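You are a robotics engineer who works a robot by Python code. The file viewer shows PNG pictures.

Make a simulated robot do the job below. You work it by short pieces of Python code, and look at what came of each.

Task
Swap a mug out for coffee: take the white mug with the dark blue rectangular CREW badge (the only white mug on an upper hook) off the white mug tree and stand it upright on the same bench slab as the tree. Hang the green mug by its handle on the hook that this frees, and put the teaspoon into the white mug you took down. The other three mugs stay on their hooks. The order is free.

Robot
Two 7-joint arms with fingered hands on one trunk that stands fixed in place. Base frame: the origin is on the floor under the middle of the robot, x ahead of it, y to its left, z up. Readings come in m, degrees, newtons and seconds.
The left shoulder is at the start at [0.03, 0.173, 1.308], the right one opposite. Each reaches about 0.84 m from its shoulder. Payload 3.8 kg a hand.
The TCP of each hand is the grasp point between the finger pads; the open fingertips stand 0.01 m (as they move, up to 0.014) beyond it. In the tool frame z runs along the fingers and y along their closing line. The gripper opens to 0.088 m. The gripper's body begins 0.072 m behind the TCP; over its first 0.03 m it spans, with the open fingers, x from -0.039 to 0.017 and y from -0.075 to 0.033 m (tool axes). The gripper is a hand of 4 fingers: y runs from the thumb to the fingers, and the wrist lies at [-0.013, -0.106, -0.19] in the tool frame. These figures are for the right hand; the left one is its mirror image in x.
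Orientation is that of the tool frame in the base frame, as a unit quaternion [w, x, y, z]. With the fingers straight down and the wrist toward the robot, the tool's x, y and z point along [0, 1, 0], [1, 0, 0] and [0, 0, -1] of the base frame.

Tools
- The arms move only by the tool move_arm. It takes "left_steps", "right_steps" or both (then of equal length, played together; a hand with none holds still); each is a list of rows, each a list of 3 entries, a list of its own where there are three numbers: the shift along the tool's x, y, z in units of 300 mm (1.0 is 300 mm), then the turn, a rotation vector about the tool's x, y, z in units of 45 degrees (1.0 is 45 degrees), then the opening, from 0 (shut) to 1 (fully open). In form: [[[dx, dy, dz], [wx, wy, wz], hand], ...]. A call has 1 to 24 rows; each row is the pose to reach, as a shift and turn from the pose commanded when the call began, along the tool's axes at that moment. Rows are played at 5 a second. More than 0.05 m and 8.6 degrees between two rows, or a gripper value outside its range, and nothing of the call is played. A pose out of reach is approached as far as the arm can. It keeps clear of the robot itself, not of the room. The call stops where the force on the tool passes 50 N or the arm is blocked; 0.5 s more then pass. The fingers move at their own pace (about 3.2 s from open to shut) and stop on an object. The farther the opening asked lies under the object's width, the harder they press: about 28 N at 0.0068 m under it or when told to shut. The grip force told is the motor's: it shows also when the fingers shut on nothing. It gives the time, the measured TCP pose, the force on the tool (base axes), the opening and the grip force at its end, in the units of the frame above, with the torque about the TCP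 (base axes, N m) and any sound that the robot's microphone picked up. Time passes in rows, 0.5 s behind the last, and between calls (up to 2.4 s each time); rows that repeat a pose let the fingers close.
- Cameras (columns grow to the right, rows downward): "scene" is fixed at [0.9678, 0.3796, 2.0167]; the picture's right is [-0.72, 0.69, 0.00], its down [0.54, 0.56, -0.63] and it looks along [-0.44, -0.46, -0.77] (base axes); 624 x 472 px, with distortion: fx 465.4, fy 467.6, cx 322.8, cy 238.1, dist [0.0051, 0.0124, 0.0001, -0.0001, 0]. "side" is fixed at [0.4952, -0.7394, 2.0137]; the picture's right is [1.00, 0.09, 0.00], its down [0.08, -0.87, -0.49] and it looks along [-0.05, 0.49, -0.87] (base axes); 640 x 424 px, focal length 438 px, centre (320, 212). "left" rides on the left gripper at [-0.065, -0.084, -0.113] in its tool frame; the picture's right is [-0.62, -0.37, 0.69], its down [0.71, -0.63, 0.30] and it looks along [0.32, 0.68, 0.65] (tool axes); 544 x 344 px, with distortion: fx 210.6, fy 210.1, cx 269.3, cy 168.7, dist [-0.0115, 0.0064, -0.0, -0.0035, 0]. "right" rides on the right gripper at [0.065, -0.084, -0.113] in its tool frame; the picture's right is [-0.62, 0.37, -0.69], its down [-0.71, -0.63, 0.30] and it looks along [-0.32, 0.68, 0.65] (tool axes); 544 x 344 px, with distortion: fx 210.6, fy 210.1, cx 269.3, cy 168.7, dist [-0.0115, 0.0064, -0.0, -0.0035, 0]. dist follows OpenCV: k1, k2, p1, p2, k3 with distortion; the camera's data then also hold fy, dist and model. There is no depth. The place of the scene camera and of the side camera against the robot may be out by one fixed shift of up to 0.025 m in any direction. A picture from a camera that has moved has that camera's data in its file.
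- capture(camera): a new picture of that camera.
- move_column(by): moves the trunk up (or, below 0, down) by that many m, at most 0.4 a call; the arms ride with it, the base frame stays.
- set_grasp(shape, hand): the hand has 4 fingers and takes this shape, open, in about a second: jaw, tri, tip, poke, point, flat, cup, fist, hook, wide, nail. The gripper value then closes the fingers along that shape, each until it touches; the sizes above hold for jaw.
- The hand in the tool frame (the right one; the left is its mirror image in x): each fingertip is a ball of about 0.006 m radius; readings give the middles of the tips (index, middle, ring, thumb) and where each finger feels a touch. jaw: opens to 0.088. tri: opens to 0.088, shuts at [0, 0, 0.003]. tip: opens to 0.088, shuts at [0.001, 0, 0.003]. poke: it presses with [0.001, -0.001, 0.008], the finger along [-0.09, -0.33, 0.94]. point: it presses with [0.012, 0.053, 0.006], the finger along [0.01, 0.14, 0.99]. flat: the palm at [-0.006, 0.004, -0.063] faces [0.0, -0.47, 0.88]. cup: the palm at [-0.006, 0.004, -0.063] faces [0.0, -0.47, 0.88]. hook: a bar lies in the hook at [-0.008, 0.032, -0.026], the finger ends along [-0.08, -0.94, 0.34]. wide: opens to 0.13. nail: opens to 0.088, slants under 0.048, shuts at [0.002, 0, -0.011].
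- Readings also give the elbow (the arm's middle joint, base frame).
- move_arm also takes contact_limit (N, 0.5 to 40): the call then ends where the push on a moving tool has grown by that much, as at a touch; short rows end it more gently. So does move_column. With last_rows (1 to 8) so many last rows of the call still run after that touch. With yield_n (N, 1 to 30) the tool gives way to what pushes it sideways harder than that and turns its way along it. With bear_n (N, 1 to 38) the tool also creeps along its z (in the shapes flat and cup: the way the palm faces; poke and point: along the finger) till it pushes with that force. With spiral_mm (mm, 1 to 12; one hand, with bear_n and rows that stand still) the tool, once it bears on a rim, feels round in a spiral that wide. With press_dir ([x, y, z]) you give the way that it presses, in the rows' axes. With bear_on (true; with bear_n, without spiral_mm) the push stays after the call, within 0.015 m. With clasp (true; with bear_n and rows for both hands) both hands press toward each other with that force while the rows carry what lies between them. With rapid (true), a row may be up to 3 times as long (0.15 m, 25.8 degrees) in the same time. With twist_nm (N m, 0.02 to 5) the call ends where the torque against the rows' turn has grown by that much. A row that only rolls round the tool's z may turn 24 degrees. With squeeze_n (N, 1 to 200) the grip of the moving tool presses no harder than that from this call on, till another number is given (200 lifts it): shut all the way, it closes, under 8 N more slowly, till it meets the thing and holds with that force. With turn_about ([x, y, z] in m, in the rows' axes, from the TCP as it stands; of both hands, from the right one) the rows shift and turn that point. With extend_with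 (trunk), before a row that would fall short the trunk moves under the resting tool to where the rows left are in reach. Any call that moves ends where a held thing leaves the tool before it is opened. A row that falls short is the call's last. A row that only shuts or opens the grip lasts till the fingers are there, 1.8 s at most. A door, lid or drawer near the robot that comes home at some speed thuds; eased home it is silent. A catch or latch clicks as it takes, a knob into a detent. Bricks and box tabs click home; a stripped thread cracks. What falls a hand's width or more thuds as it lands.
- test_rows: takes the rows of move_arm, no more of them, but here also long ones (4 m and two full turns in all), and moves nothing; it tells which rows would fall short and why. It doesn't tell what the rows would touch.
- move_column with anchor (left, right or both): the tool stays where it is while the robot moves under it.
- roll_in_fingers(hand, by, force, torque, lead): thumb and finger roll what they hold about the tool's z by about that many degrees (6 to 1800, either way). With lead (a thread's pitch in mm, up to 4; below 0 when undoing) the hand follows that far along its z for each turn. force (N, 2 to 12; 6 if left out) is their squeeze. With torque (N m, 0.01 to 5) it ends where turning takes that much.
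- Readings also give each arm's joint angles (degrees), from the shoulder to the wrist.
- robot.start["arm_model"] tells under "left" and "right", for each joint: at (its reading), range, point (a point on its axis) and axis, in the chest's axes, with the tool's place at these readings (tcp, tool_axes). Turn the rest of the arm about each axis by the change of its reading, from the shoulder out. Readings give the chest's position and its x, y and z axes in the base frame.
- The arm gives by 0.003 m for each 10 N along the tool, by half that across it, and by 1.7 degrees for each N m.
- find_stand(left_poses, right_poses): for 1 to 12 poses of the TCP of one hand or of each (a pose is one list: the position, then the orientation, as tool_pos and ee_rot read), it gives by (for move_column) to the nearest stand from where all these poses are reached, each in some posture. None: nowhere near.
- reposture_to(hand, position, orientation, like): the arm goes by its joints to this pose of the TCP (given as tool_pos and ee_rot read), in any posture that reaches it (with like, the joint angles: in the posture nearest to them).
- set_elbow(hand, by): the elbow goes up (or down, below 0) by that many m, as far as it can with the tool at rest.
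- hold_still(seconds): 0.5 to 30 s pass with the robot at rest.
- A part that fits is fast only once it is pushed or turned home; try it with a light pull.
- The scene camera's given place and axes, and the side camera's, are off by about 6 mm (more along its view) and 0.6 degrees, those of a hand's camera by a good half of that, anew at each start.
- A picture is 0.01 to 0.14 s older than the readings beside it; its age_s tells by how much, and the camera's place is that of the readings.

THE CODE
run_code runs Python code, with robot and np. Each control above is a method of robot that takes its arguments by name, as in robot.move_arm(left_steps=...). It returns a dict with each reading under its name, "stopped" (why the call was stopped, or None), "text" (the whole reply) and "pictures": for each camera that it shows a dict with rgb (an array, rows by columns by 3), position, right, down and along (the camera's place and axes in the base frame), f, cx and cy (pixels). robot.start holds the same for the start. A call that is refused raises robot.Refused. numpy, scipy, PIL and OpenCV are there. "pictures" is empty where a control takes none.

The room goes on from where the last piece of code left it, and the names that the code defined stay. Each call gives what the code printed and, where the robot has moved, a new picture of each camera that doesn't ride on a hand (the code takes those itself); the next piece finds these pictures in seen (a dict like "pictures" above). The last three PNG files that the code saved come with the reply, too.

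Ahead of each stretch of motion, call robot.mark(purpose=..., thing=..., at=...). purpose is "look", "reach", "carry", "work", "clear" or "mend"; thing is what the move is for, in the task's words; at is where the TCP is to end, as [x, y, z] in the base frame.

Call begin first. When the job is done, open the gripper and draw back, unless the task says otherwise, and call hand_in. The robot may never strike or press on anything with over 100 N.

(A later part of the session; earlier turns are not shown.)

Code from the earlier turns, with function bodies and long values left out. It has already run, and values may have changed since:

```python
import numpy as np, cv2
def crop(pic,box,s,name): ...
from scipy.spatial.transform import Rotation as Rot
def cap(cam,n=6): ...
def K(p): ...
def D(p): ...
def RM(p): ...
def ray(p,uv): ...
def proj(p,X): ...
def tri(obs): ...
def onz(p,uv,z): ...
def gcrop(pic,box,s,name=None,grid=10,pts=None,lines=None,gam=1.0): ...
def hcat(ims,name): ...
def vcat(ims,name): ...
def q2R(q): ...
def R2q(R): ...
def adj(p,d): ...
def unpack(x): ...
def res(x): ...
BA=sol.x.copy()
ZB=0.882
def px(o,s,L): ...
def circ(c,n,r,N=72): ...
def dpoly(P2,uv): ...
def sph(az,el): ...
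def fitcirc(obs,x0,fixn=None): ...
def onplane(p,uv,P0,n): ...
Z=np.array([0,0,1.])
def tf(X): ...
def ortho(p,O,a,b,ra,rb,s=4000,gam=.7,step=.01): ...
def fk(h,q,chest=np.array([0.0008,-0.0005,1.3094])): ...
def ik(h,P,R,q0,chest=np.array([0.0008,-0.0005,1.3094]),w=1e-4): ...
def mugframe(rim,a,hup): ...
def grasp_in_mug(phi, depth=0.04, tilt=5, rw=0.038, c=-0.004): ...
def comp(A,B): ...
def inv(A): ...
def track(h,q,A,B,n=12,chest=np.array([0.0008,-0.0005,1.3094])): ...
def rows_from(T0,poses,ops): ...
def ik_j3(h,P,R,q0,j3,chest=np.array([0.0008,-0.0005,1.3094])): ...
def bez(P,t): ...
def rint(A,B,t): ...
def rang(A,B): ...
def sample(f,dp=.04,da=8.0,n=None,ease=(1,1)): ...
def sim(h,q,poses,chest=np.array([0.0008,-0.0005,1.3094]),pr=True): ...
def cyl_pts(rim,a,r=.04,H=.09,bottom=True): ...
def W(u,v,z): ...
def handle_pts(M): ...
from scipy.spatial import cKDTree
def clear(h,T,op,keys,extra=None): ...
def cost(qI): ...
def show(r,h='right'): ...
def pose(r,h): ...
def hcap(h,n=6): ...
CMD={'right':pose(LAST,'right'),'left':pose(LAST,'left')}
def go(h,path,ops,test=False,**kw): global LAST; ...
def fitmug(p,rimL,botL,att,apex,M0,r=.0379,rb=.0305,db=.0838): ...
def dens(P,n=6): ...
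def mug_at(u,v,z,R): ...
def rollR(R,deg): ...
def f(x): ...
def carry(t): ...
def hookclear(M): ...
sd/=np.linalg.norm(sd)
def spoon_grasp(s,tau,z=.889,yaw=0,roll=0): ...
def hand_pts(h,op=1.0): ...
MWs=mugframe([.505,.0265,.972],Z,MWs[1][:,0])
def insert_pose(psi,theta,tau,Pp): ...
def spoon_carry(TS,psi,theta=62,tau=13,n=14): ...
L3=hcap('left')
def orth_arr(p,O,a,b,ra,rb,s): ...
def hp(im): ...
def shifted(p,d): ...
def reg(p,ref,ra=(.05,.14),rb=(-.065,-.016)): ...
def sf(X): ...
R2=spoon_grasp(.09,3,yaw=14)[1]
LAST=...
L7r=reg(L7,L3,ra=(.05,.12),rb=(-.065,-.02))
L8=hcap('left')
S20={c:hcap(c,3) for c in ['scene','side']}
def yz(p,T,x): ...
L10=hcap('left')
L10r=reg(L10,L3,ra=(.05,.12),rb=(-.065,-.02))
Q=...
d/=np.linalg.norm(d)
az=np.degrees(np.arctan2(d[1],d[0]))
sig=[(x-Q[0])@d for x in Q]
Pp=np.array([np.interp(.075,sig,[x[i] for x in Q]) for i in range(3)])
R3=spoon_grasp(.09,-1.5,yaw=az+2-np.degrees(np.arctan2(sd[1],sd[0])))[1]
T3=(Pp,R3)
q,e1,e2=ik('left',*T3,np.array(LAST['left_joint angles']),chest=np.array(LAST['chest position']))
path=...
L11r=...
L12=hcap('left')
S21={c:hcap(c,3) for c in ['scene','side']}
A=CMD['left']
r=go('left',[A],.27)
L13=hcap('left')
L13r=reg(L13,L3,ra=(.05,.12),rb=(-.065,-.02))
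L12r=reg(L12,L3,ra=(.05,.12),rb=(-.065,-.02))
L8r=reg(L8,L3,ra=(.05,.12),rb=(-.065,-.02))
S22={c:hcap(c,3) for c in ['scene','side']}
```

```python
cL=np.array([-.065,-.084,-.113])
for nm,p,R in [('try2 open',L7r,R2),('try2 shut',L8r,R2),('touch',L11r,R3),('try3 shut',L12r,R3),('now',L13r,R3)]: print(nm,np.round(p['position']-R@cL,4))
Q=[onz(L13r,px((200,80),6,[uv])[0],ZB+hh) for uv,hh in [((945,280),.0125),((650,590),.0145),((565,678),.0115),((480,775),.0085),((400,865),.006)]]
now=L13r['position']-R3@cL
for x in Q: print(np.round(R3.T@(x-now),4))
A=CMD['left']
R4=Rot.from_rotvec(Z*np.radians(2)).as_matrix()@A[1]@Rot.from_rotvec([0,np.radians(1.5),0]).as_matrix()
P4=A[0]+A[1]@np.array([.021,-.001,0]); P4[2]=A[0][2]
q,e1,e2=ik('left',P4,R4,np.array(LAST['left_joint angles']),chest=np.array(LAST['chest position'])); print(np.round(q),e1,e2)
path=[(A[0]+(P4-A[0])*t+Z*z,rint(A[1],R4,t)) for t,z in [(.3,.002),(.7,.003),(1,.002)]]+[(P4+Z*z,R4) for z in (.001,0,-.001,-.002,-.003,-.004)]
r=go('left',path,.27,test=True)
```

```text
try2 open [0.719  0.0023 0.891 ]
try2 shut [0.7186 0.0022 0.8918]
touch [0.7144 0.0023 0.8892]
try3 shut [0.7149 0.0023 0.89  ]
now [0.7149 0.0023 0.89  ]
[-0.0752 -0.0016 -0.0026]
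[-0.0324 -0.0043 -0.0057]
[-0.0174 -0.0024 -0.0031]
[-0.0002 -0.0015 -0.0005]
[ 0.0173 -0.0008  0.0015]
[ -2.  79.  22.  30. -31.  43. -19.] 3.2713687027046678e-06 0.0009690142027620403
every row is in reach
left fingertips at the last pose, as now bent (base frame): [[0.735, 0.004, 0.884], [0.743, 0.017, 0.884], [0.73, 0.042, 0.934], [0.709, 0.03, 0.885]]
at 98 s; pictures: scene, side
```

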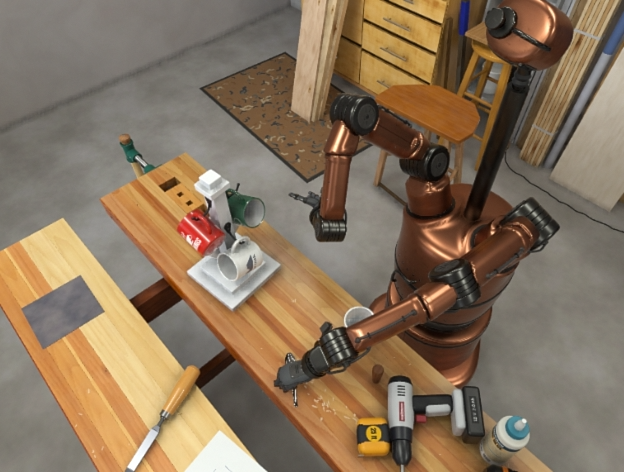

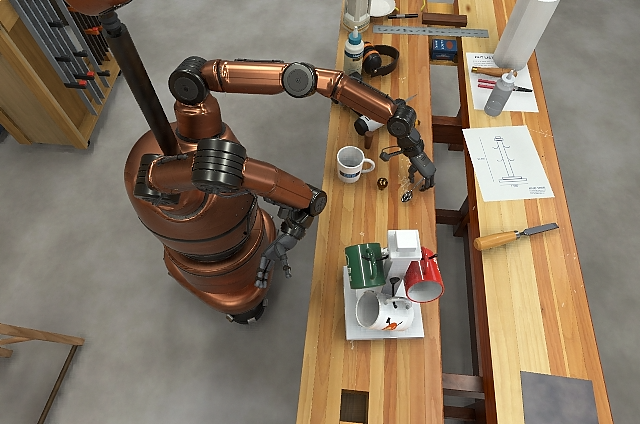

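```python
R4=Rot.from_rotvec(Z*np.radians(1)).as_matrix()@A[1]
P4=A[0]+A[1]@np.array([.0175,-.0005,0]); P4[2]=A[0][2]
q,e1,e2=ik('left',P4,R4,np.array(LAST['left_joint angles']),chest=np.array(LAST['chest position'])); print(np.round(q),e1,e2)
path=[(A[0]+(P4-A[0])*t+Z*z,rint(A[1],R4,t)) for t,z in [(.3,.001),(.7,.0015),(1,.001)]]+[(P4+Z*z,R4) for z in (0,-.0008,-.0016,-.0024,-.0032,-.004)]
r=go('left',path,.27,contact_limit=2)
L14=hcap('left',3); L14r=reg(L14,L3,ra=(.05,.12),rb=(-.065,-.02)); print(np.round(L14r['position']-R4@cL,4))
if r['stopped'] is not None and r['left_tool_pos'][2]<.8915:
    r=go('left',[CMD['left']],0.0,squeeze_n=4)
    L15=hcap('left',2)
    hcat([gcrop(L14,(230,100,380,260),5,gam=.6),gcrop(L15,(230,100,380,260),5,gam=.6)],'a.png')
    hcat([gcrop(p,(255,180,310,235),10,gam=.55) for p in (L8,L15,L12)],'c.png')
```

```text
[ -2.  81.  24.  27. -30.  45. -22.] 7.132090054409786e-06 0.002176845633133315
stopped stopped in row 8 (left hand): the force on the tool changed by as much as was asked; the commanded pose now lies on the row's line, as far along as the tool got t 102.1
  left_tool_pos [0.7235, 0.0181, 0.89]
  left_ee_rot [0.007, 0.878, 0.478, -0.013]
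  left_force [-0.3, -0.9, 1.5]
  left_torque [0.0, -0.02, 0.02]
  left_grip_width 0.025
  left_grip_force 0.0
  left_shape tri
  left_fingertips [[-0.0076, 0.0184, 0.0029], [0.0067, 0.0169, 0.003], [0.021, -0.0067, -0.0471], [-0.0003, -0.0188, 0.0019]]
  left_touch [None, [0.011, 0.0155, 0.0107], None, [-0.003, -0.0209, 0.0088]]
  left_joint angles [-2.2, 80.8, 23.9, 26.7, -29.5, 45.3, -22.0]
  left_elbow [0.3519, 0.158, 1.1064]
  left joints allow a turn about the tool's z of [0.0, -50.0]
  chest position [-0.0003, -0.0003, 1.0783]
  stopped in row 8 (left hand) the force on the tool changed by as much as was asked; the commanded pose now lies on the row's line, as far along as the tool got
  err [0.0004 0.001  0.004 ] 0.19
[ 0.98 -0.24 -0.69] -0.7518465192911326
[0.7245 0.017  0.8893]
stopped None t 104.2
  left_tool_pos [0.7233, 0.0183, 0.8905]
  left_ee_rot [0.007, 0.878, 0.478, -0.013]
  left_force [-1.1, 1.2, 2.7]
  left_mean force [0.21, -0.11, 2.07]
  left_torque [0.01, -0.02, -0.01]
  left_grip_width 0.004
  left_grip_force 3.5
  left_shape tri
  left_fingertips [[-0.0069, 0.0054, 0.0027], [0.0071, 0.0063, 0.0035], [0.0207, -0.0063, -0.0496], [0.0, -0.0105, 0.0019]]
  left_touch [[-0.007, 0.0011, 0.0041], [0.0066, 0.0013, 0.0053], None, [0.0, -0.0066, 0.0051]]
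  left_joint angles [-2.2, 80.7, 23.9, 26.7, -29.5, 45.4, -22.0]
  left_elbow [0.3519, 0.158, 1.1064]
  left joints allow a turn about the tool's z of [0.0, -50.0]
  chest position [-0.0004, -0.0003, 1.0783]
  err [-0.0002  0.0002  0.0005] 0.0
at 104 s; pictures: scene, side, a.png, c.png
```

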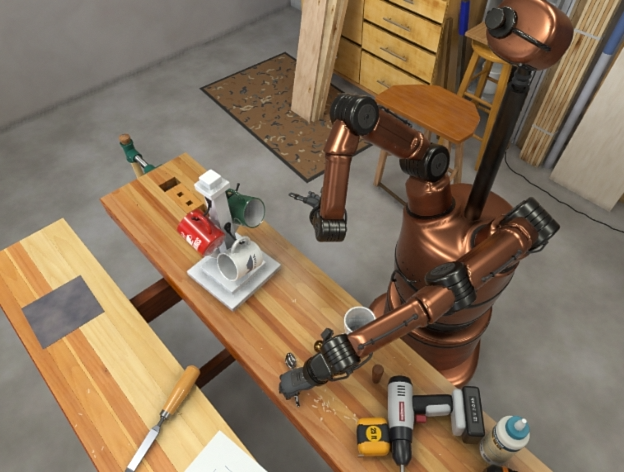

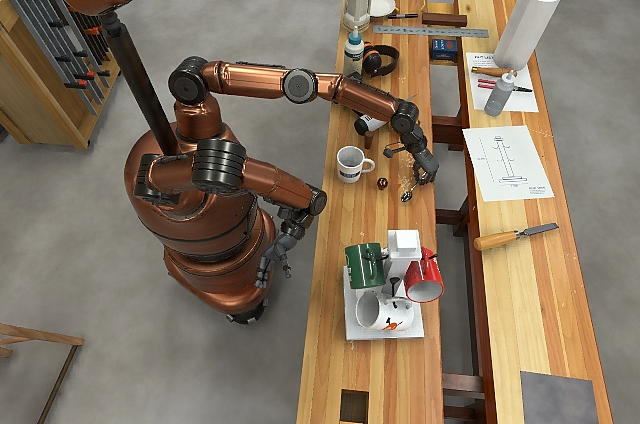

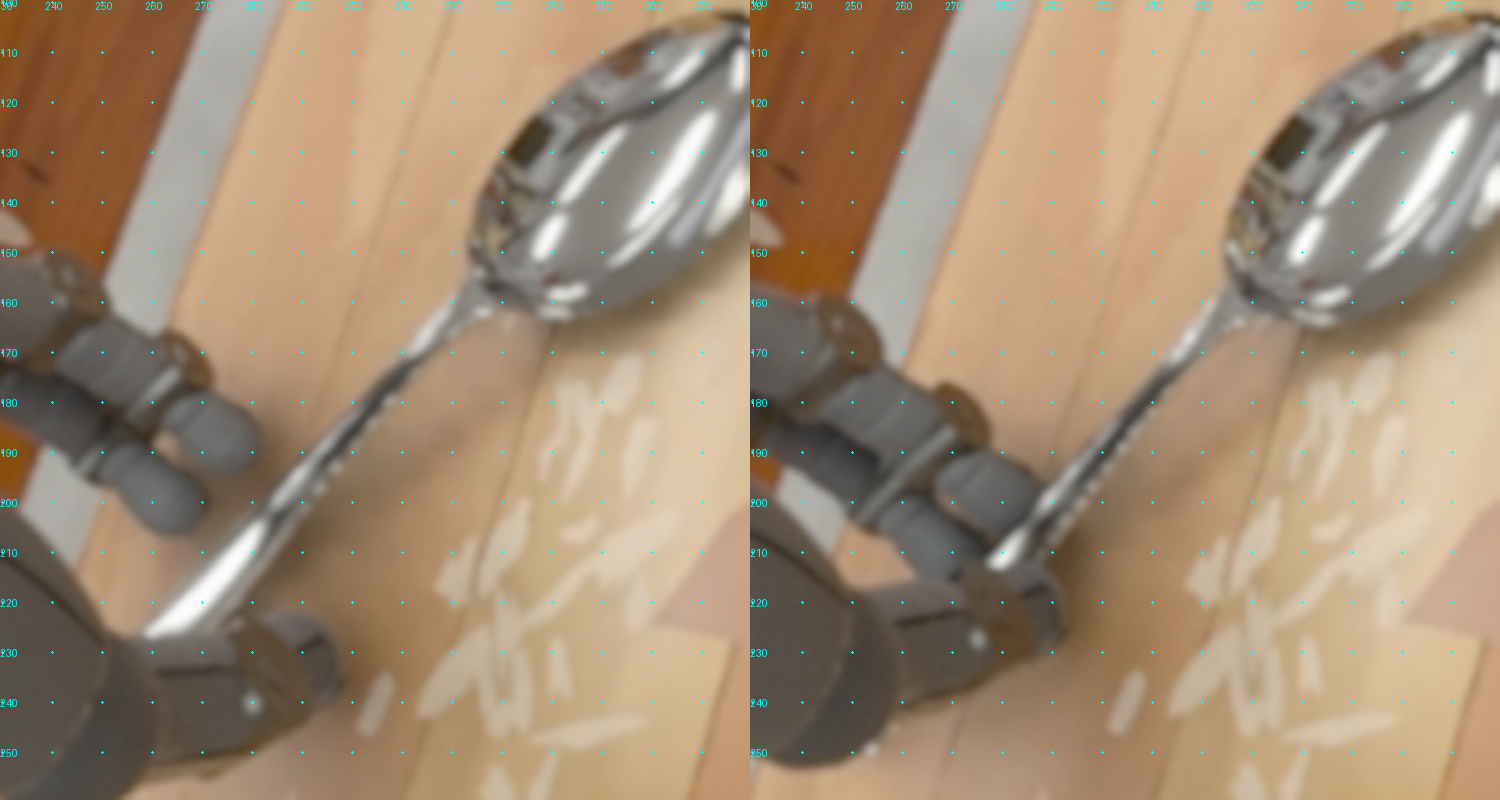

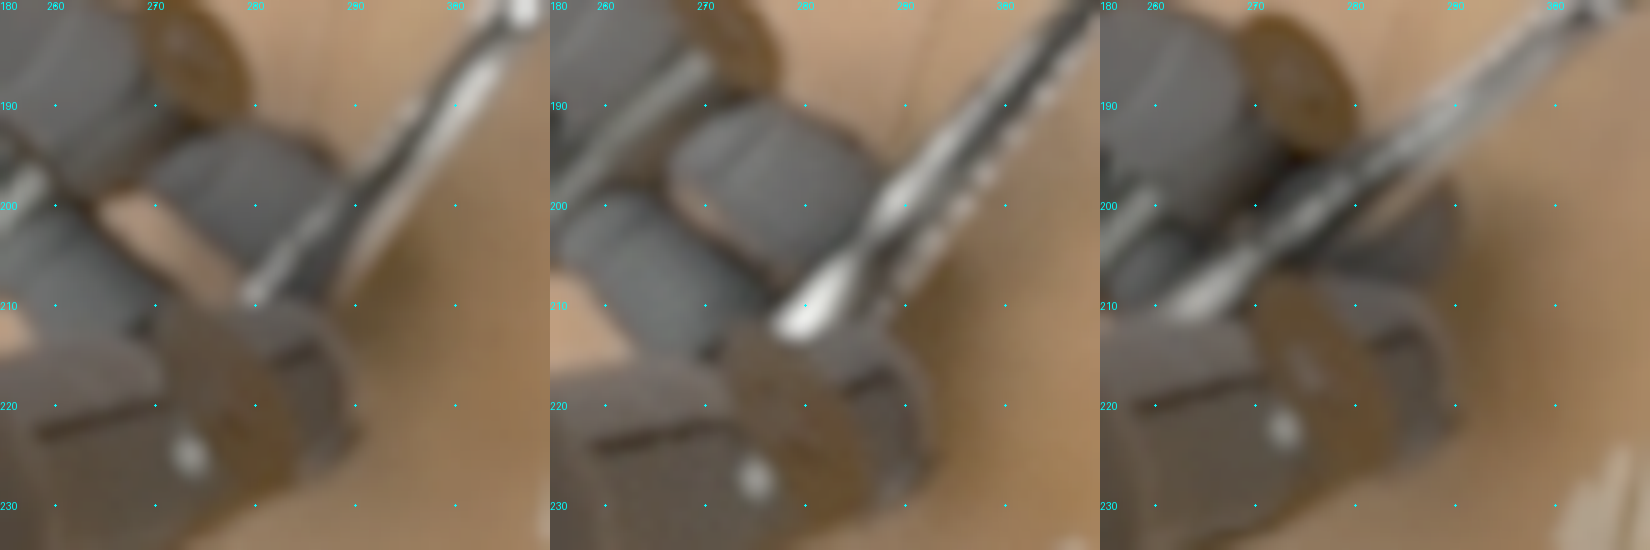

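```python
LAST=robot.hold_still(seconds=1.0); show(LAST,'left')
L16=hcap('left',2)
hcat([gcrop(p,(255,180,310,235),10,gam=.55) for p in (L15,L16)],'c.png')
```

```text
stopped None t 107.2
  left_tool_pos [0.7225, 0.0173, 0.89]
  left_ee_rot [0.007, 0.878, 0.478, -0.013]
  left_force [0.4, 0.4, 2.4]
  left_mean force [0.05, 0.09, 3.08]
  left_torque [0.01, 0.03, -0.02]
  left_grip_width 0.0015
  left_grip_force 3.8
  left_shape tri
  left_fingertips [[-0.0069, 0.0054, 0.0027], [0.0071, 0.0049, 0.0037], [0.0209, -0.0056, -0.0531], [0.0002, -0.0103, 0.0031]]
  left_touch [[-0.0076, 0.0012, 0.0042], [0.0077, 0.001, 0.0049], None, [0.0003, -0.0065, 0.0049]]
  left_joint angles [-2.2, 80.7, 23.9, 26.7, -29.4, 45.4, -22.0]
  left_elbow [0.3519, 0.158, 1.1064]
  chest position [-0.0004, -0.0004, 1.0783]
at 107 s; pictures: scene, side, c.png
```

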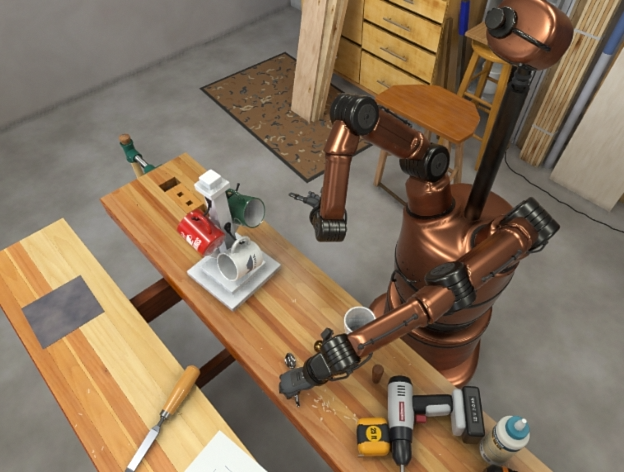

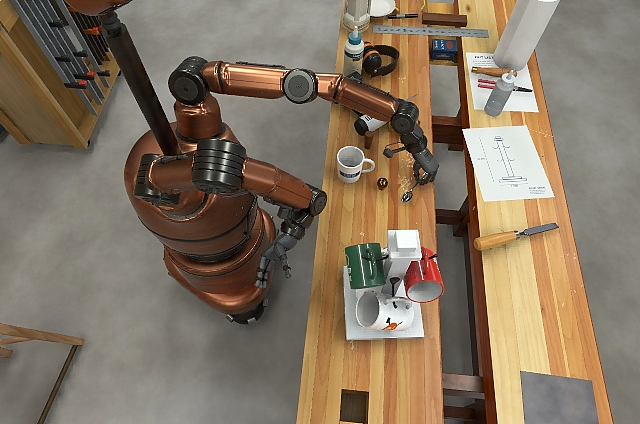

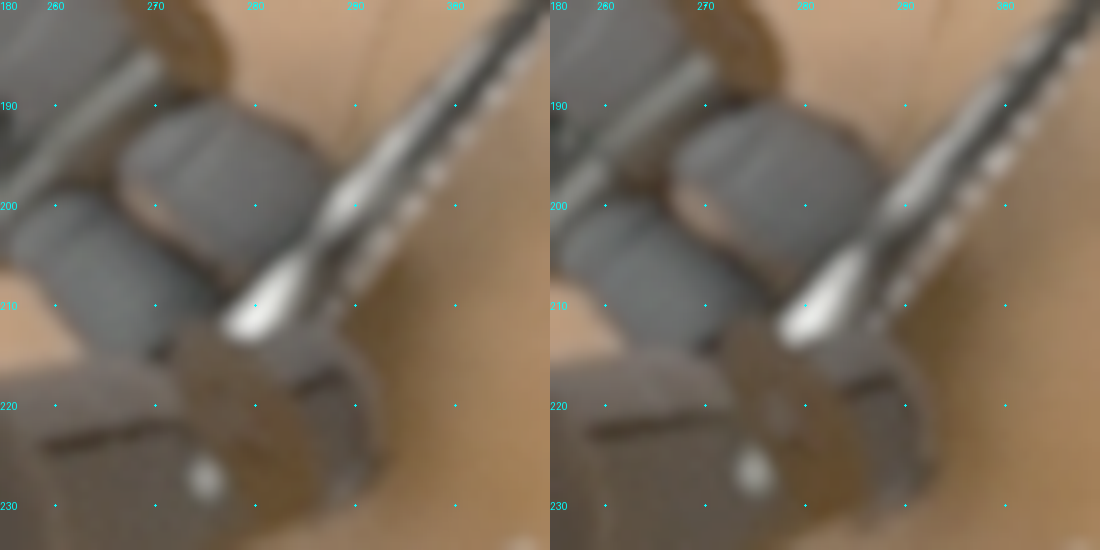

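```python
A=CMD['left']; xh=A[1][:,0]*[1,1,0]; xh/=np.linalg.norm(xh)
P5=A[0]-xh*.0105+A[1][:,1]*(-.0005)
robot.mark(purpose='mend',thing='teaspoon',at=P5.tolist())
path=[A,(A[0]+(P5-A[0])*.5+Z*.001,A[1]),(P5+Z*.0008,A[1]),(P5,A[1])]
r=go('left',path,.22)
L17=hcap('left',3); L17r=reg(L17,L3,ra=(.05,.12),rb=(-.065,-.02)); print(np.round(L17r['position']-R4@cL,4))
gcrop(L17,(200,80,380,280),5,'a.png',gam=.6)
```

```text
stopped None t 109.1
  left_tool_pos [0.717, 0.0074, 0.8898]
  left_ee_rot [0.007, 0.878, 0.478, -0.013]
  left_force [0.4, -0.7, 0.1]
  left_torque [0.0, 0.0, 0.04]
  left_grip_width 0.0192
  left_grip_force 0.0
  left_shape tri
  left_fingertips [[-0.0068, 0.0142, 0.0029], [0.0082, 0.0157, 0.0038], [0.0208, -0.0059, -0.0464], [-0.0007, -0.0141, 0.0018]]
  left_joint angles [-2.1, 78.0, 22.6, 33.3, -30.1, 41.9, -18.8]
  left_elbow [0.3509, 0.1627, 1.1189]
  left joints allow a turn about the tool's z of [0.0, -60.0]
  chest position [-0.0001, -0.0003, 1.0783]
  err [-0.0004 -0.0022 -0.0002] 0.0
[ 0.8  -0.69 -1.66] -0.8033146755547332
[0.7181 0.0082 0.8891]
at 109 s; pictures: scene, side, a.png
```

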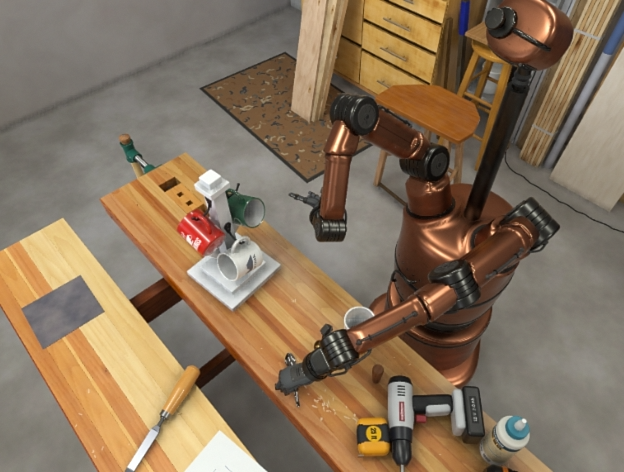

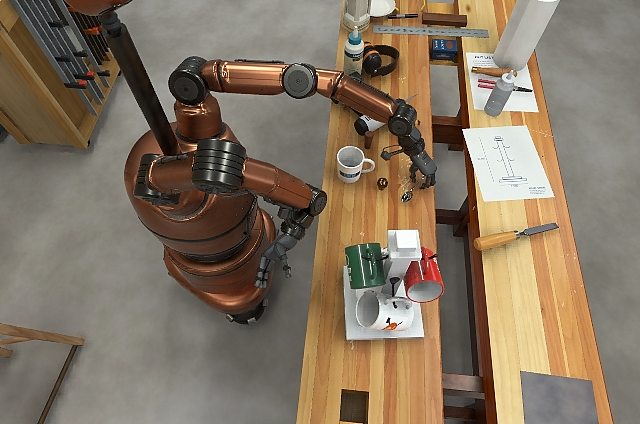

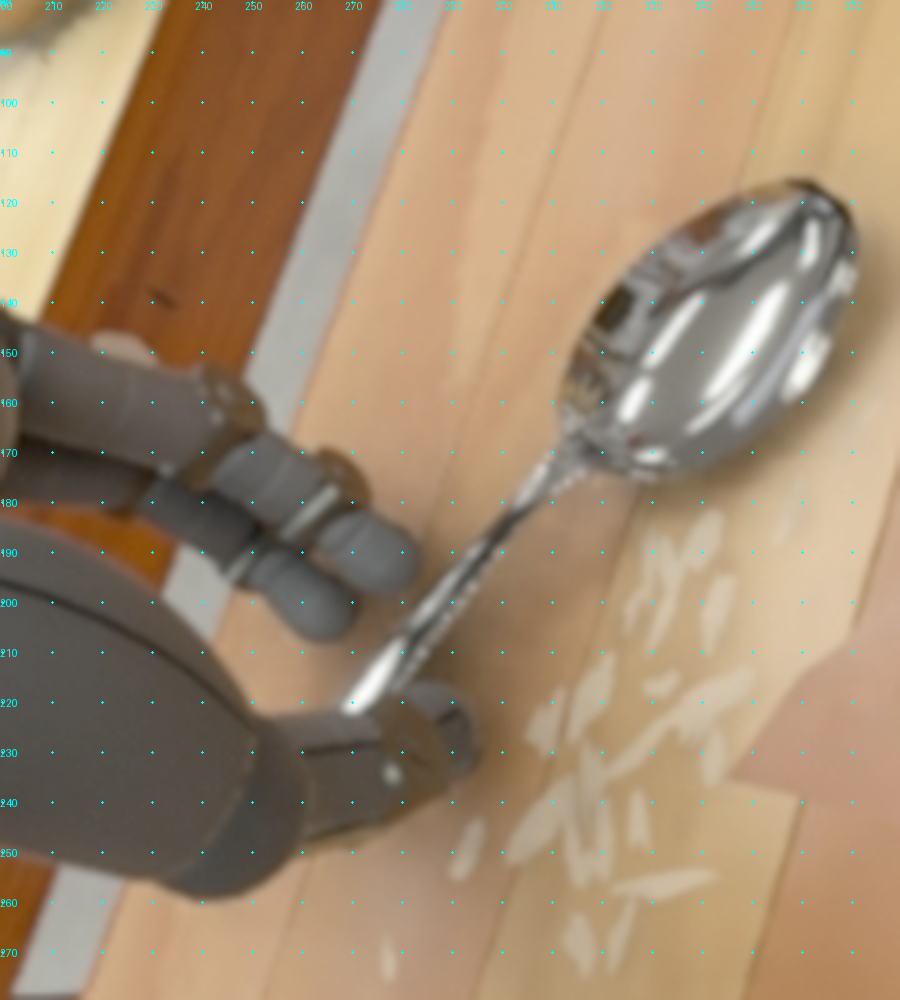

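```python
A=CMD['left']
robot.mark(purpose='carry',thing='teaspoon',at=[.52,.03,.97])
path=[A,A]+[(A[0]+Z*z-xh*b,A[1]) for z,b in [(.005,0),(.014,.002),(.026,.005),(.038,.011),(.048,.017),(.053,.021)]]
r=go('left',path,0.0,squeeze_n=1.5)
L18=hcap('left',1); gcrop(L18,(180,80,420,300),4.5,'a.png',gam=.6)
S23={c:hcap(c,1) for c in ['scene','side']}
hcat([gcrop(S23['scene'],(255,325,330,400),9,gam=.7),gcrop(S23['side'],(375,140,455,215),9,gam=.7)],'b.png')
```

```text
stopped None t 112.0
  left_tool_pos [0.705, -0.0084, 0.9426]
  left_ee_rot [0.007, 0.878, 0.478, -0.013]
  left_force [0.2, -0.3, -0.1]
  left_torque [0.01, -0.01, -0.01]
  left_grip_width 0.0013
  left_grip_force 1.8
  left_shape tri
  left_fingertips [[-0.0069, 0.0037, 0.0047], [0.0075, 0.0065, 0.0033], [0.0204, -0.0057, -0.0484], [-0.0003, -0.007, 0.0018]]
  left_touch [[-0.0064, -0.0008, 0.002], None, None, [-0.0021, -0.0021, 0.0008]]
  left_joint angles [-4.8, 71.0, 21.0, 39.4, -30.2, 43.2, -13.7]
  left_elbow [0.3422, 0.1611, 1.1603]
  left joints allow a turn about the tool's z of [10.0, -60.0]
  chest position [0.0, -0.0004, 1.0783]
  err [-0.001  -0.0003 -0.0004] 0.0
at 112 s; pictures: scene, side, a.png, b.png
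```

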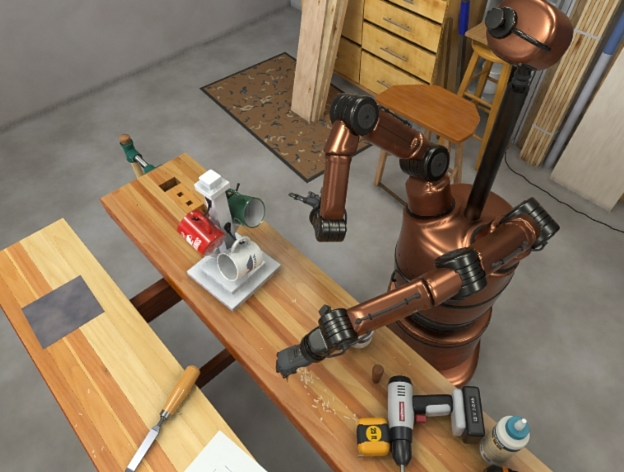

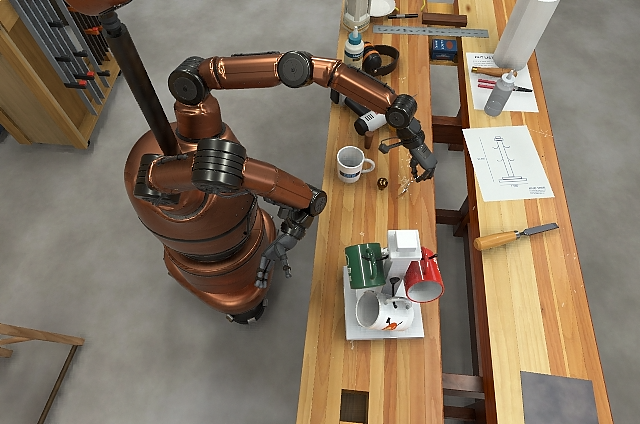

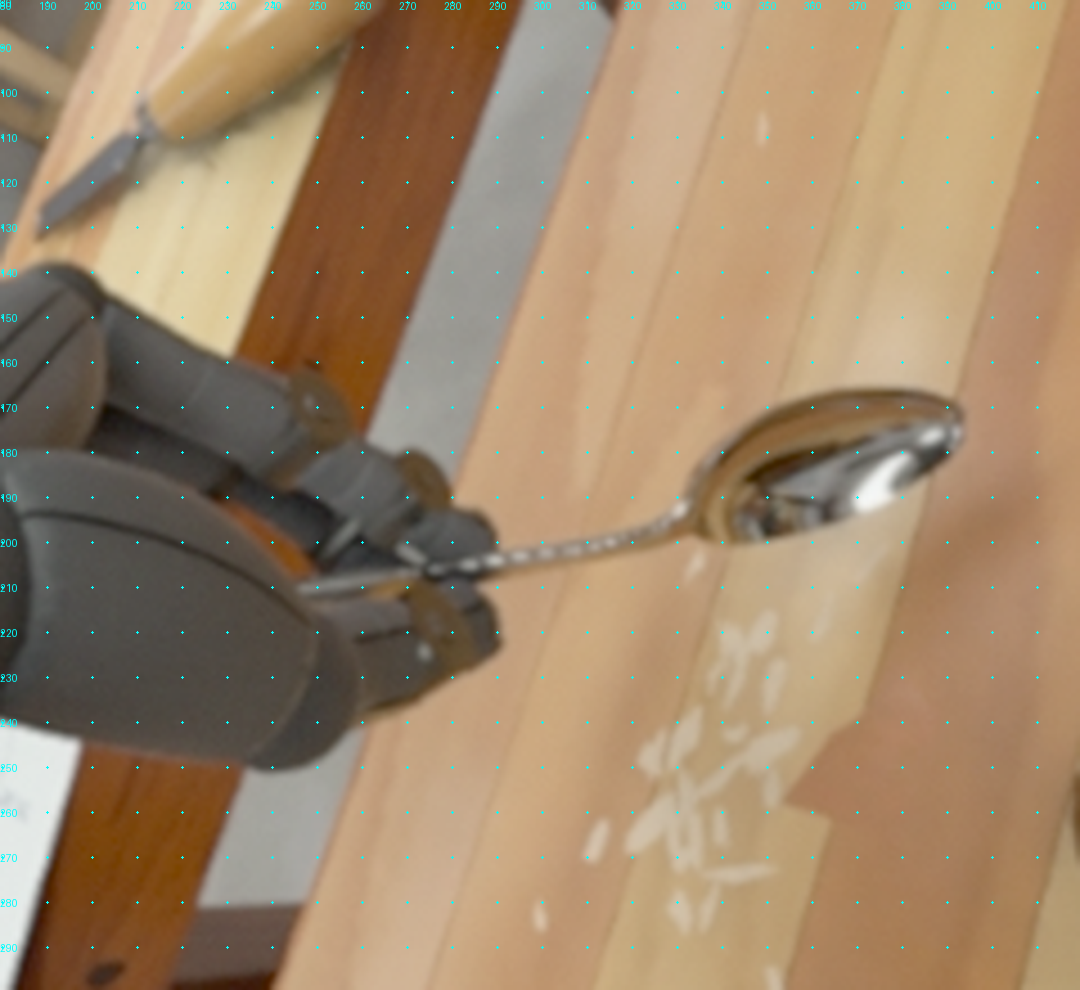

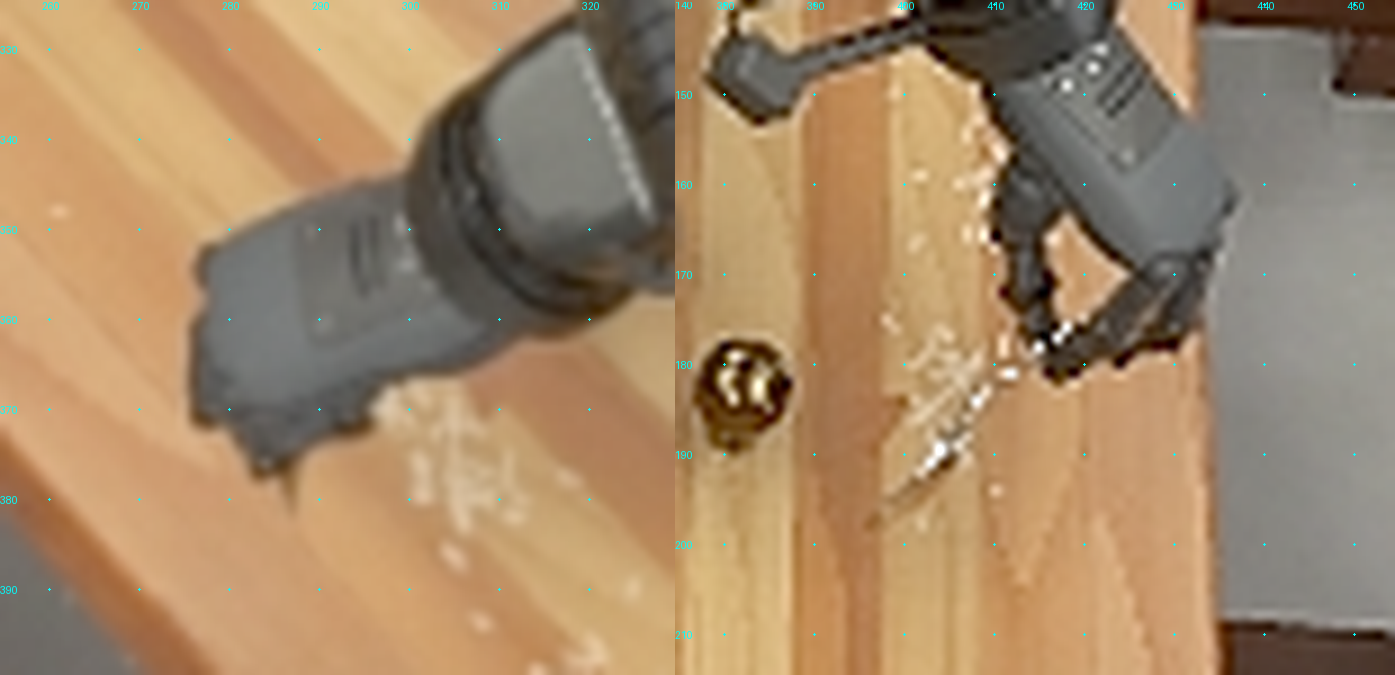

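```python
TL=pose(LAST,'left')
def tl(X): return np.round(TL[1].T@(X-TL[0]),4)
X,e=tri([(L18,px((180,80),4.5,[(965,420)])[0]),(S23['side'],(396,198))]); print('tip',X,tl(X),e)
X,e=tri([(L18,px((180,80),4.5,[(690,515)])[0]),(S23['side'],(407.5,187))]); print('neck',X,tl(X),e)
r=robot.capture(camera='left'); print(r.get('time_s')); p=r['pictures']['left']; L19=adj(p,BA[15:21])
hcat([gcrop(L18,(230,140,410,270),5,gam=.6),gcrop(L19,(230,140,410,270),5,gam=.6)],'a.png')
```

```text
tip [ 0.64974032 -0.05717814  0.90106251] [-0.0697 -0.0199  0.0436] [array([1.3, 0.1]), array([ 0.3, -0.1])]
neck [ 0.67889545 -0.0294511   0.92146025] [-0.0312 -0.0105  0.0221] [array([-0.4,  0. ]), array([-0.1,  0. ])]
None
at 114 s; pictures: a.png
```

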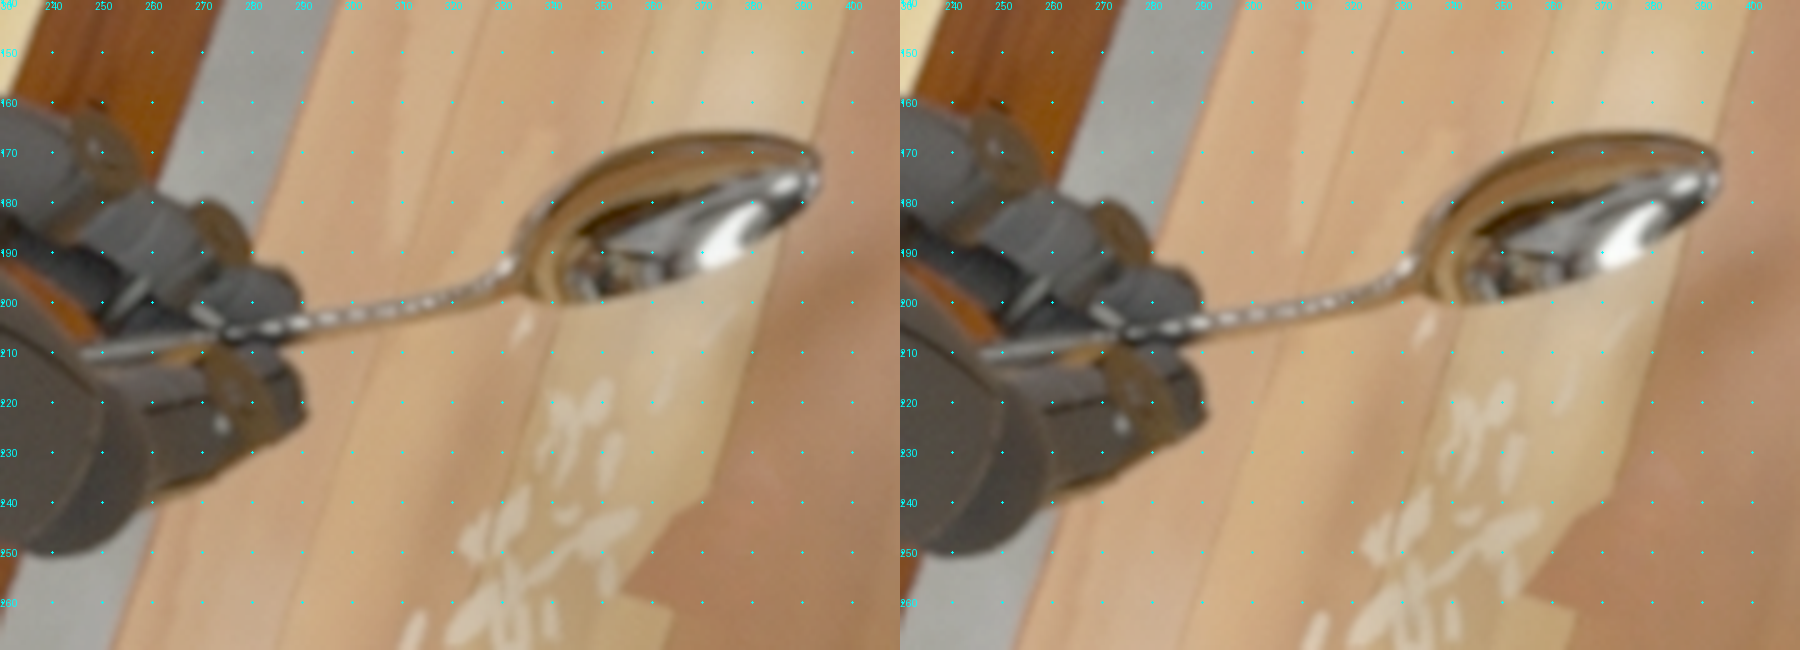

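```python
CMD['left']=A=(CMD['left'][0]*.5+TL[0]*.5,CMD['left'][1])
PIN=np.array([-.003,-.001,.001]); TIP=np.array([-.0697,-.0199,.0436]); NECK=np.array([-.0312,-.0105,.0221]); END=PIN+(PIN-NECK)/np.linalg.norm(PIN-NECK)*.054
sdir=A[1]@(TIP-PIN); sdir/=np.linalg.norm(sdir); th0=np.degrees(np.arcsin(-sdir[2])); hdir=sdir*[1,1,0]; hdir/=np.linalg.norm(hdir); print(th0,hdir)
wd=np.cross(TIP-NECK,[0,1,0]); wd/=np.linalg.norm(wd)
SP=np.vstack([dens(np.array([END,PIN,NECK]),8)]+[(TIP+NECK)/2+(TIP-NECK)/2*np.cos(t)+wd*.0135*np.sin(t) for t in np.linspace(0,6.28,20)])
ch=np.array(LAST['chest position']); qc=np.array(LAST['left_joint angles'])
def plan(yaw,theta,n=20):
    Rz=Rot.from_rotvec(Z*np.radians(yaw)).as_matrix(); R=Rz@Rot.from_rotvec(np.cross(hdir,-Z)*np.radians(theta-th0)).as_matrix()@A[1]
    hd=Rz@hdir; tipf=MWs[0]+hd*.02-Z*.082; Tf=(tipf-R@TIP,R); Tu=(MWs[0]+hd*.008+Z*.022-R@TIP,R)
    f=lambda t:(bez([A[0],A[0]+Z*.09-np.array([.02,0,0]),Tu[0]+Z*.03+np.array([.11,0,0]),Tu[0]+Z*.02,Tu[0]],t),rint(A[1],R,np.clip((t-.06)/.7,0,1)))
    return sample(f,dp=.02,da=6,n=n,ease=(2,2)),Tu,Tf
for yaw in [-60,-40,-20,0,20]:
    p,Tu,Tf=plan(yaw,66); q=qc; js=[]
    for T in p+[Tf]: q=sim('left',q,[T],chest=ch,pr=False); js.append(q)
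    js=np.array(js); pts=fk('left',q,ch)[2]
    print(yaw,np.round(q),'min|j6|',round(np.abs(js[:,5]).min()),'maxstep',round(np.abs(np.diff(js[:-1],axis=0)).max()),np.round(pts[[3,5]],3).tolist(),clear('left',Tf,.2,['white','whandle']),{k:min(clear('left',T,0,[k],SP)[k] for T in p) for k in['white','whandle','knob']},round(min((T[0]+SP@T[1].T)[:,2].min() for T in p),3))
print(fk('right',np.array(LAST['right_joint angles']),ch)[2][[3,5]])
```

```text
29.938805224083584 [-0.74806757 -0.66362257 -0.        ]
-60 [ 39.  49.  57. 111. -35.  14. -79.] min|j6| 14 maxstep 5 [[0.249, 0.369, 1.216], [0.439, 0.161, 1.114]] {'white': 0.001, 'whandle': 0.012} {'white': 0.035, 'whandle': 0.042, 'knob': 0.038} 0.901
-40 [  9.  32.  21. 120. -30. -12. -55.] min|j6| 7 maxstep 5 [[0.228, 0.279, 1.312], [0.397, 0.13, 1.114]] {'white': 0.001, 'whandle': 0.012} {'white': 0.035, 'whandle': 0.043, 'knob': 0.039} 0.901
-20 [-56.  42. -50. 125. -30. -31. -11.] min|j6| 2 maxstep 16 [[0.183, 0.081, 1.349], [0.368, 0.087, 1.114]] {'white': 0.001, 'whandle': 0.006} {'white': 0.035, 'whandle': 0.043, 'knob': 0.04} 0.901
0 [ -30.   34.   -8.  124. -136.   36.  100.] min|j6| 18 maxstep 13 [[0.213, 0.162, 1.346], [0.356, 0.036, 1.114]] {'white': 0.001, 'whandle': 0.006} {'white': 0.035, 'whandle': 0.043, 'knob': 0.041} 0.901
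20 [ -48.   41.  -22.  118. -106.   41.   98.] min|j6| 31 maxstep 7 [[0.2, 0.092, 1.343], [0.361, -0.015, 1.114]] {'white': 0.001, 'whandle': 0.007} {'white': 0.035, 'whandle': 0.043, 'knob': 0.041} 0.901
[[ 0.24538574 -0.26904719  1.30130944]
 [ 0.40790951 -0.18468007  1.06395407]]
at 114 s; pictures: none, as the robot has not moved
```

```python
KW=cKDTree(np.vstack([circ(MWs[0]-Z*d_,Z,r_-.065*d_,120) for d_ in np.arange(0,.085,.003) for r_ in(.036,.04)])); HPL=hand_pts('left',.2)
def endpose(x,yaw=20,depth=.081):
    Rz=Rot.from_rotvec(Z*np.radians(yaw)).as_matrix(); R=Rz@Rot.from_rotvec(np.cross(hdir,-Z)*np.radians(x[0]-th0)).as_matrix()@Rot.from_rotvec(sdir*np.radians(x[3])).as_matrix()@A[1]
    hd=Rz@hdir; return MWs[0]+hd*x[1]/1000+np.cross(Z,hd)*x[2]/1000-Z*depth-R@TIP,R
def clr(T):
    a=(KW.query(T[0]+HPL[:,:3]@T[1].T)[0]-HPL[:,3]).min(); X=T[0]+SP@T[1].T-MWs[0]; m=X[:,2]<0
    b=min((.036+.065*X[m,2]-np.hypot(X[m,0],X[m,1])).min() if m.any() else 1,KW.query(X+MWs[0])[0].min()-.003); return a,b
best=max(((min(clr(endpose([t,u,v,w]))),t,u,v,w) for t in range(52,70,2) for u in (16,19,22) for v in (-8,-4,0,4,8) for w in(-15,0,15))); print(best)
Tf=endpose(best[1:]); print(clr(Tf),Tf[0]-MWs[0])
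hd=Rot.from_rotvec(Z*np.radians(20)).as_matrix()@hdir
Tu=(Tf[0]+Z*.101-hd*.014,Tf[1])
f=lambda t:(bez([A[0],A[0]+Z*.09-np.array([.02,0,0]),Tu[0]+Z*.025+np.array([.11,0,0]),Tu[0]+Z*.02,Tu[0]],t),rint(A[1],Tf[1],np.clip((t-.06)/.75,0,1)))
p=sample(f,dp=.02,da=6,n=18,ease=(2,2)); print({k:min(clear('left',T,0,[k],SP)[k] for T in p) for k in['white','whandle','knob']},np.round(sim('left',qc,p+[Tf],chest=ch,pr=False)))
r=go('left',p+[Tf],0,test=True)
if 'every row is in reach' in r['text'] and best[0]>.003:
    robot.mark(purpose='carry',thing='teaspoon',at=Tf[0].tolist())
    r=go('left',p,0.0)
    L20=hcap('left',1); TL=pose(LAST,'left'); S24={c:hcap(c,1) for c in ['scene','side']}
    Ls=[TL[0]+SP@TL[1].T,circ(MWs[0],Z,.038)]
    gcrop(L20,(200,60,480,320),4,'a.png',gam=.7,lines=Ls)
    hcat([gcrop(S24['scene'],(320,270,395,355),8,gam=.7,lines=Ls),gcrop(S24['side'],(320,110,400,195),8,gam=.7,lines=Ls)],'b.png')
```

```text
(np.float64(0.004465488747429866), 68, 16, -4, 15)
(np.float64(0.004465488747429866), np.float64(0.006278598077374807)) [ 0.00458313  0.01612893 -0.00285036]
{'white': 0.033, 'whandle': 0.041, 'knob': 0.04} [ -41.   37.  -19.  128. -139.   44.  116.]
every row is in reach
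left fingertips at the last pose, as now bent (base frame): [[0.513, 0.036, 0.963], [0.518, 0.046, 0.973], [0.487, 0.042, 1.018], [0.504, 0.046, 0.966]]
stopped None t 120.4
  left_tool_pos [0.5162, 0.0536, 1.0695]
  left_ee_rot [-0.042, 0.798, 0.509, 0.319]
  left_force [0.4, -0.4, -0.7]
  left_torque [0.0, -0.02, 0.03]
  left_grip_width 0.0013
  left_grip_force 1.2
  left_shape tri
  left_fingertips [[-0.0069, 0.0037, 0.0047], [0.0075, 0.0065, 0.0033], [0.0204, -0.0057, -0.0484], [-0.0003, -0.007, 0.0018]]
  left_touch [[-0.0062, -0.0012, 0.0022], None, None, [-0.003, -0.0034, -0.0002]]
  left_joint angles [-61.2, 25.8, -39.1, 122.7, -120.0, 27.5, 94.9]
  left_elbow [0.1271, 0.1427, 1.3844]
  left joints allow a turn about the tool's z of [230.0, -210.0]
  chest position [-0.0002, -0.0004, 1.0781]
  err [-0.     -0.0013 -0.0006] 0.28
at 120 s; pictures: scene, side, a.png, b.png
```

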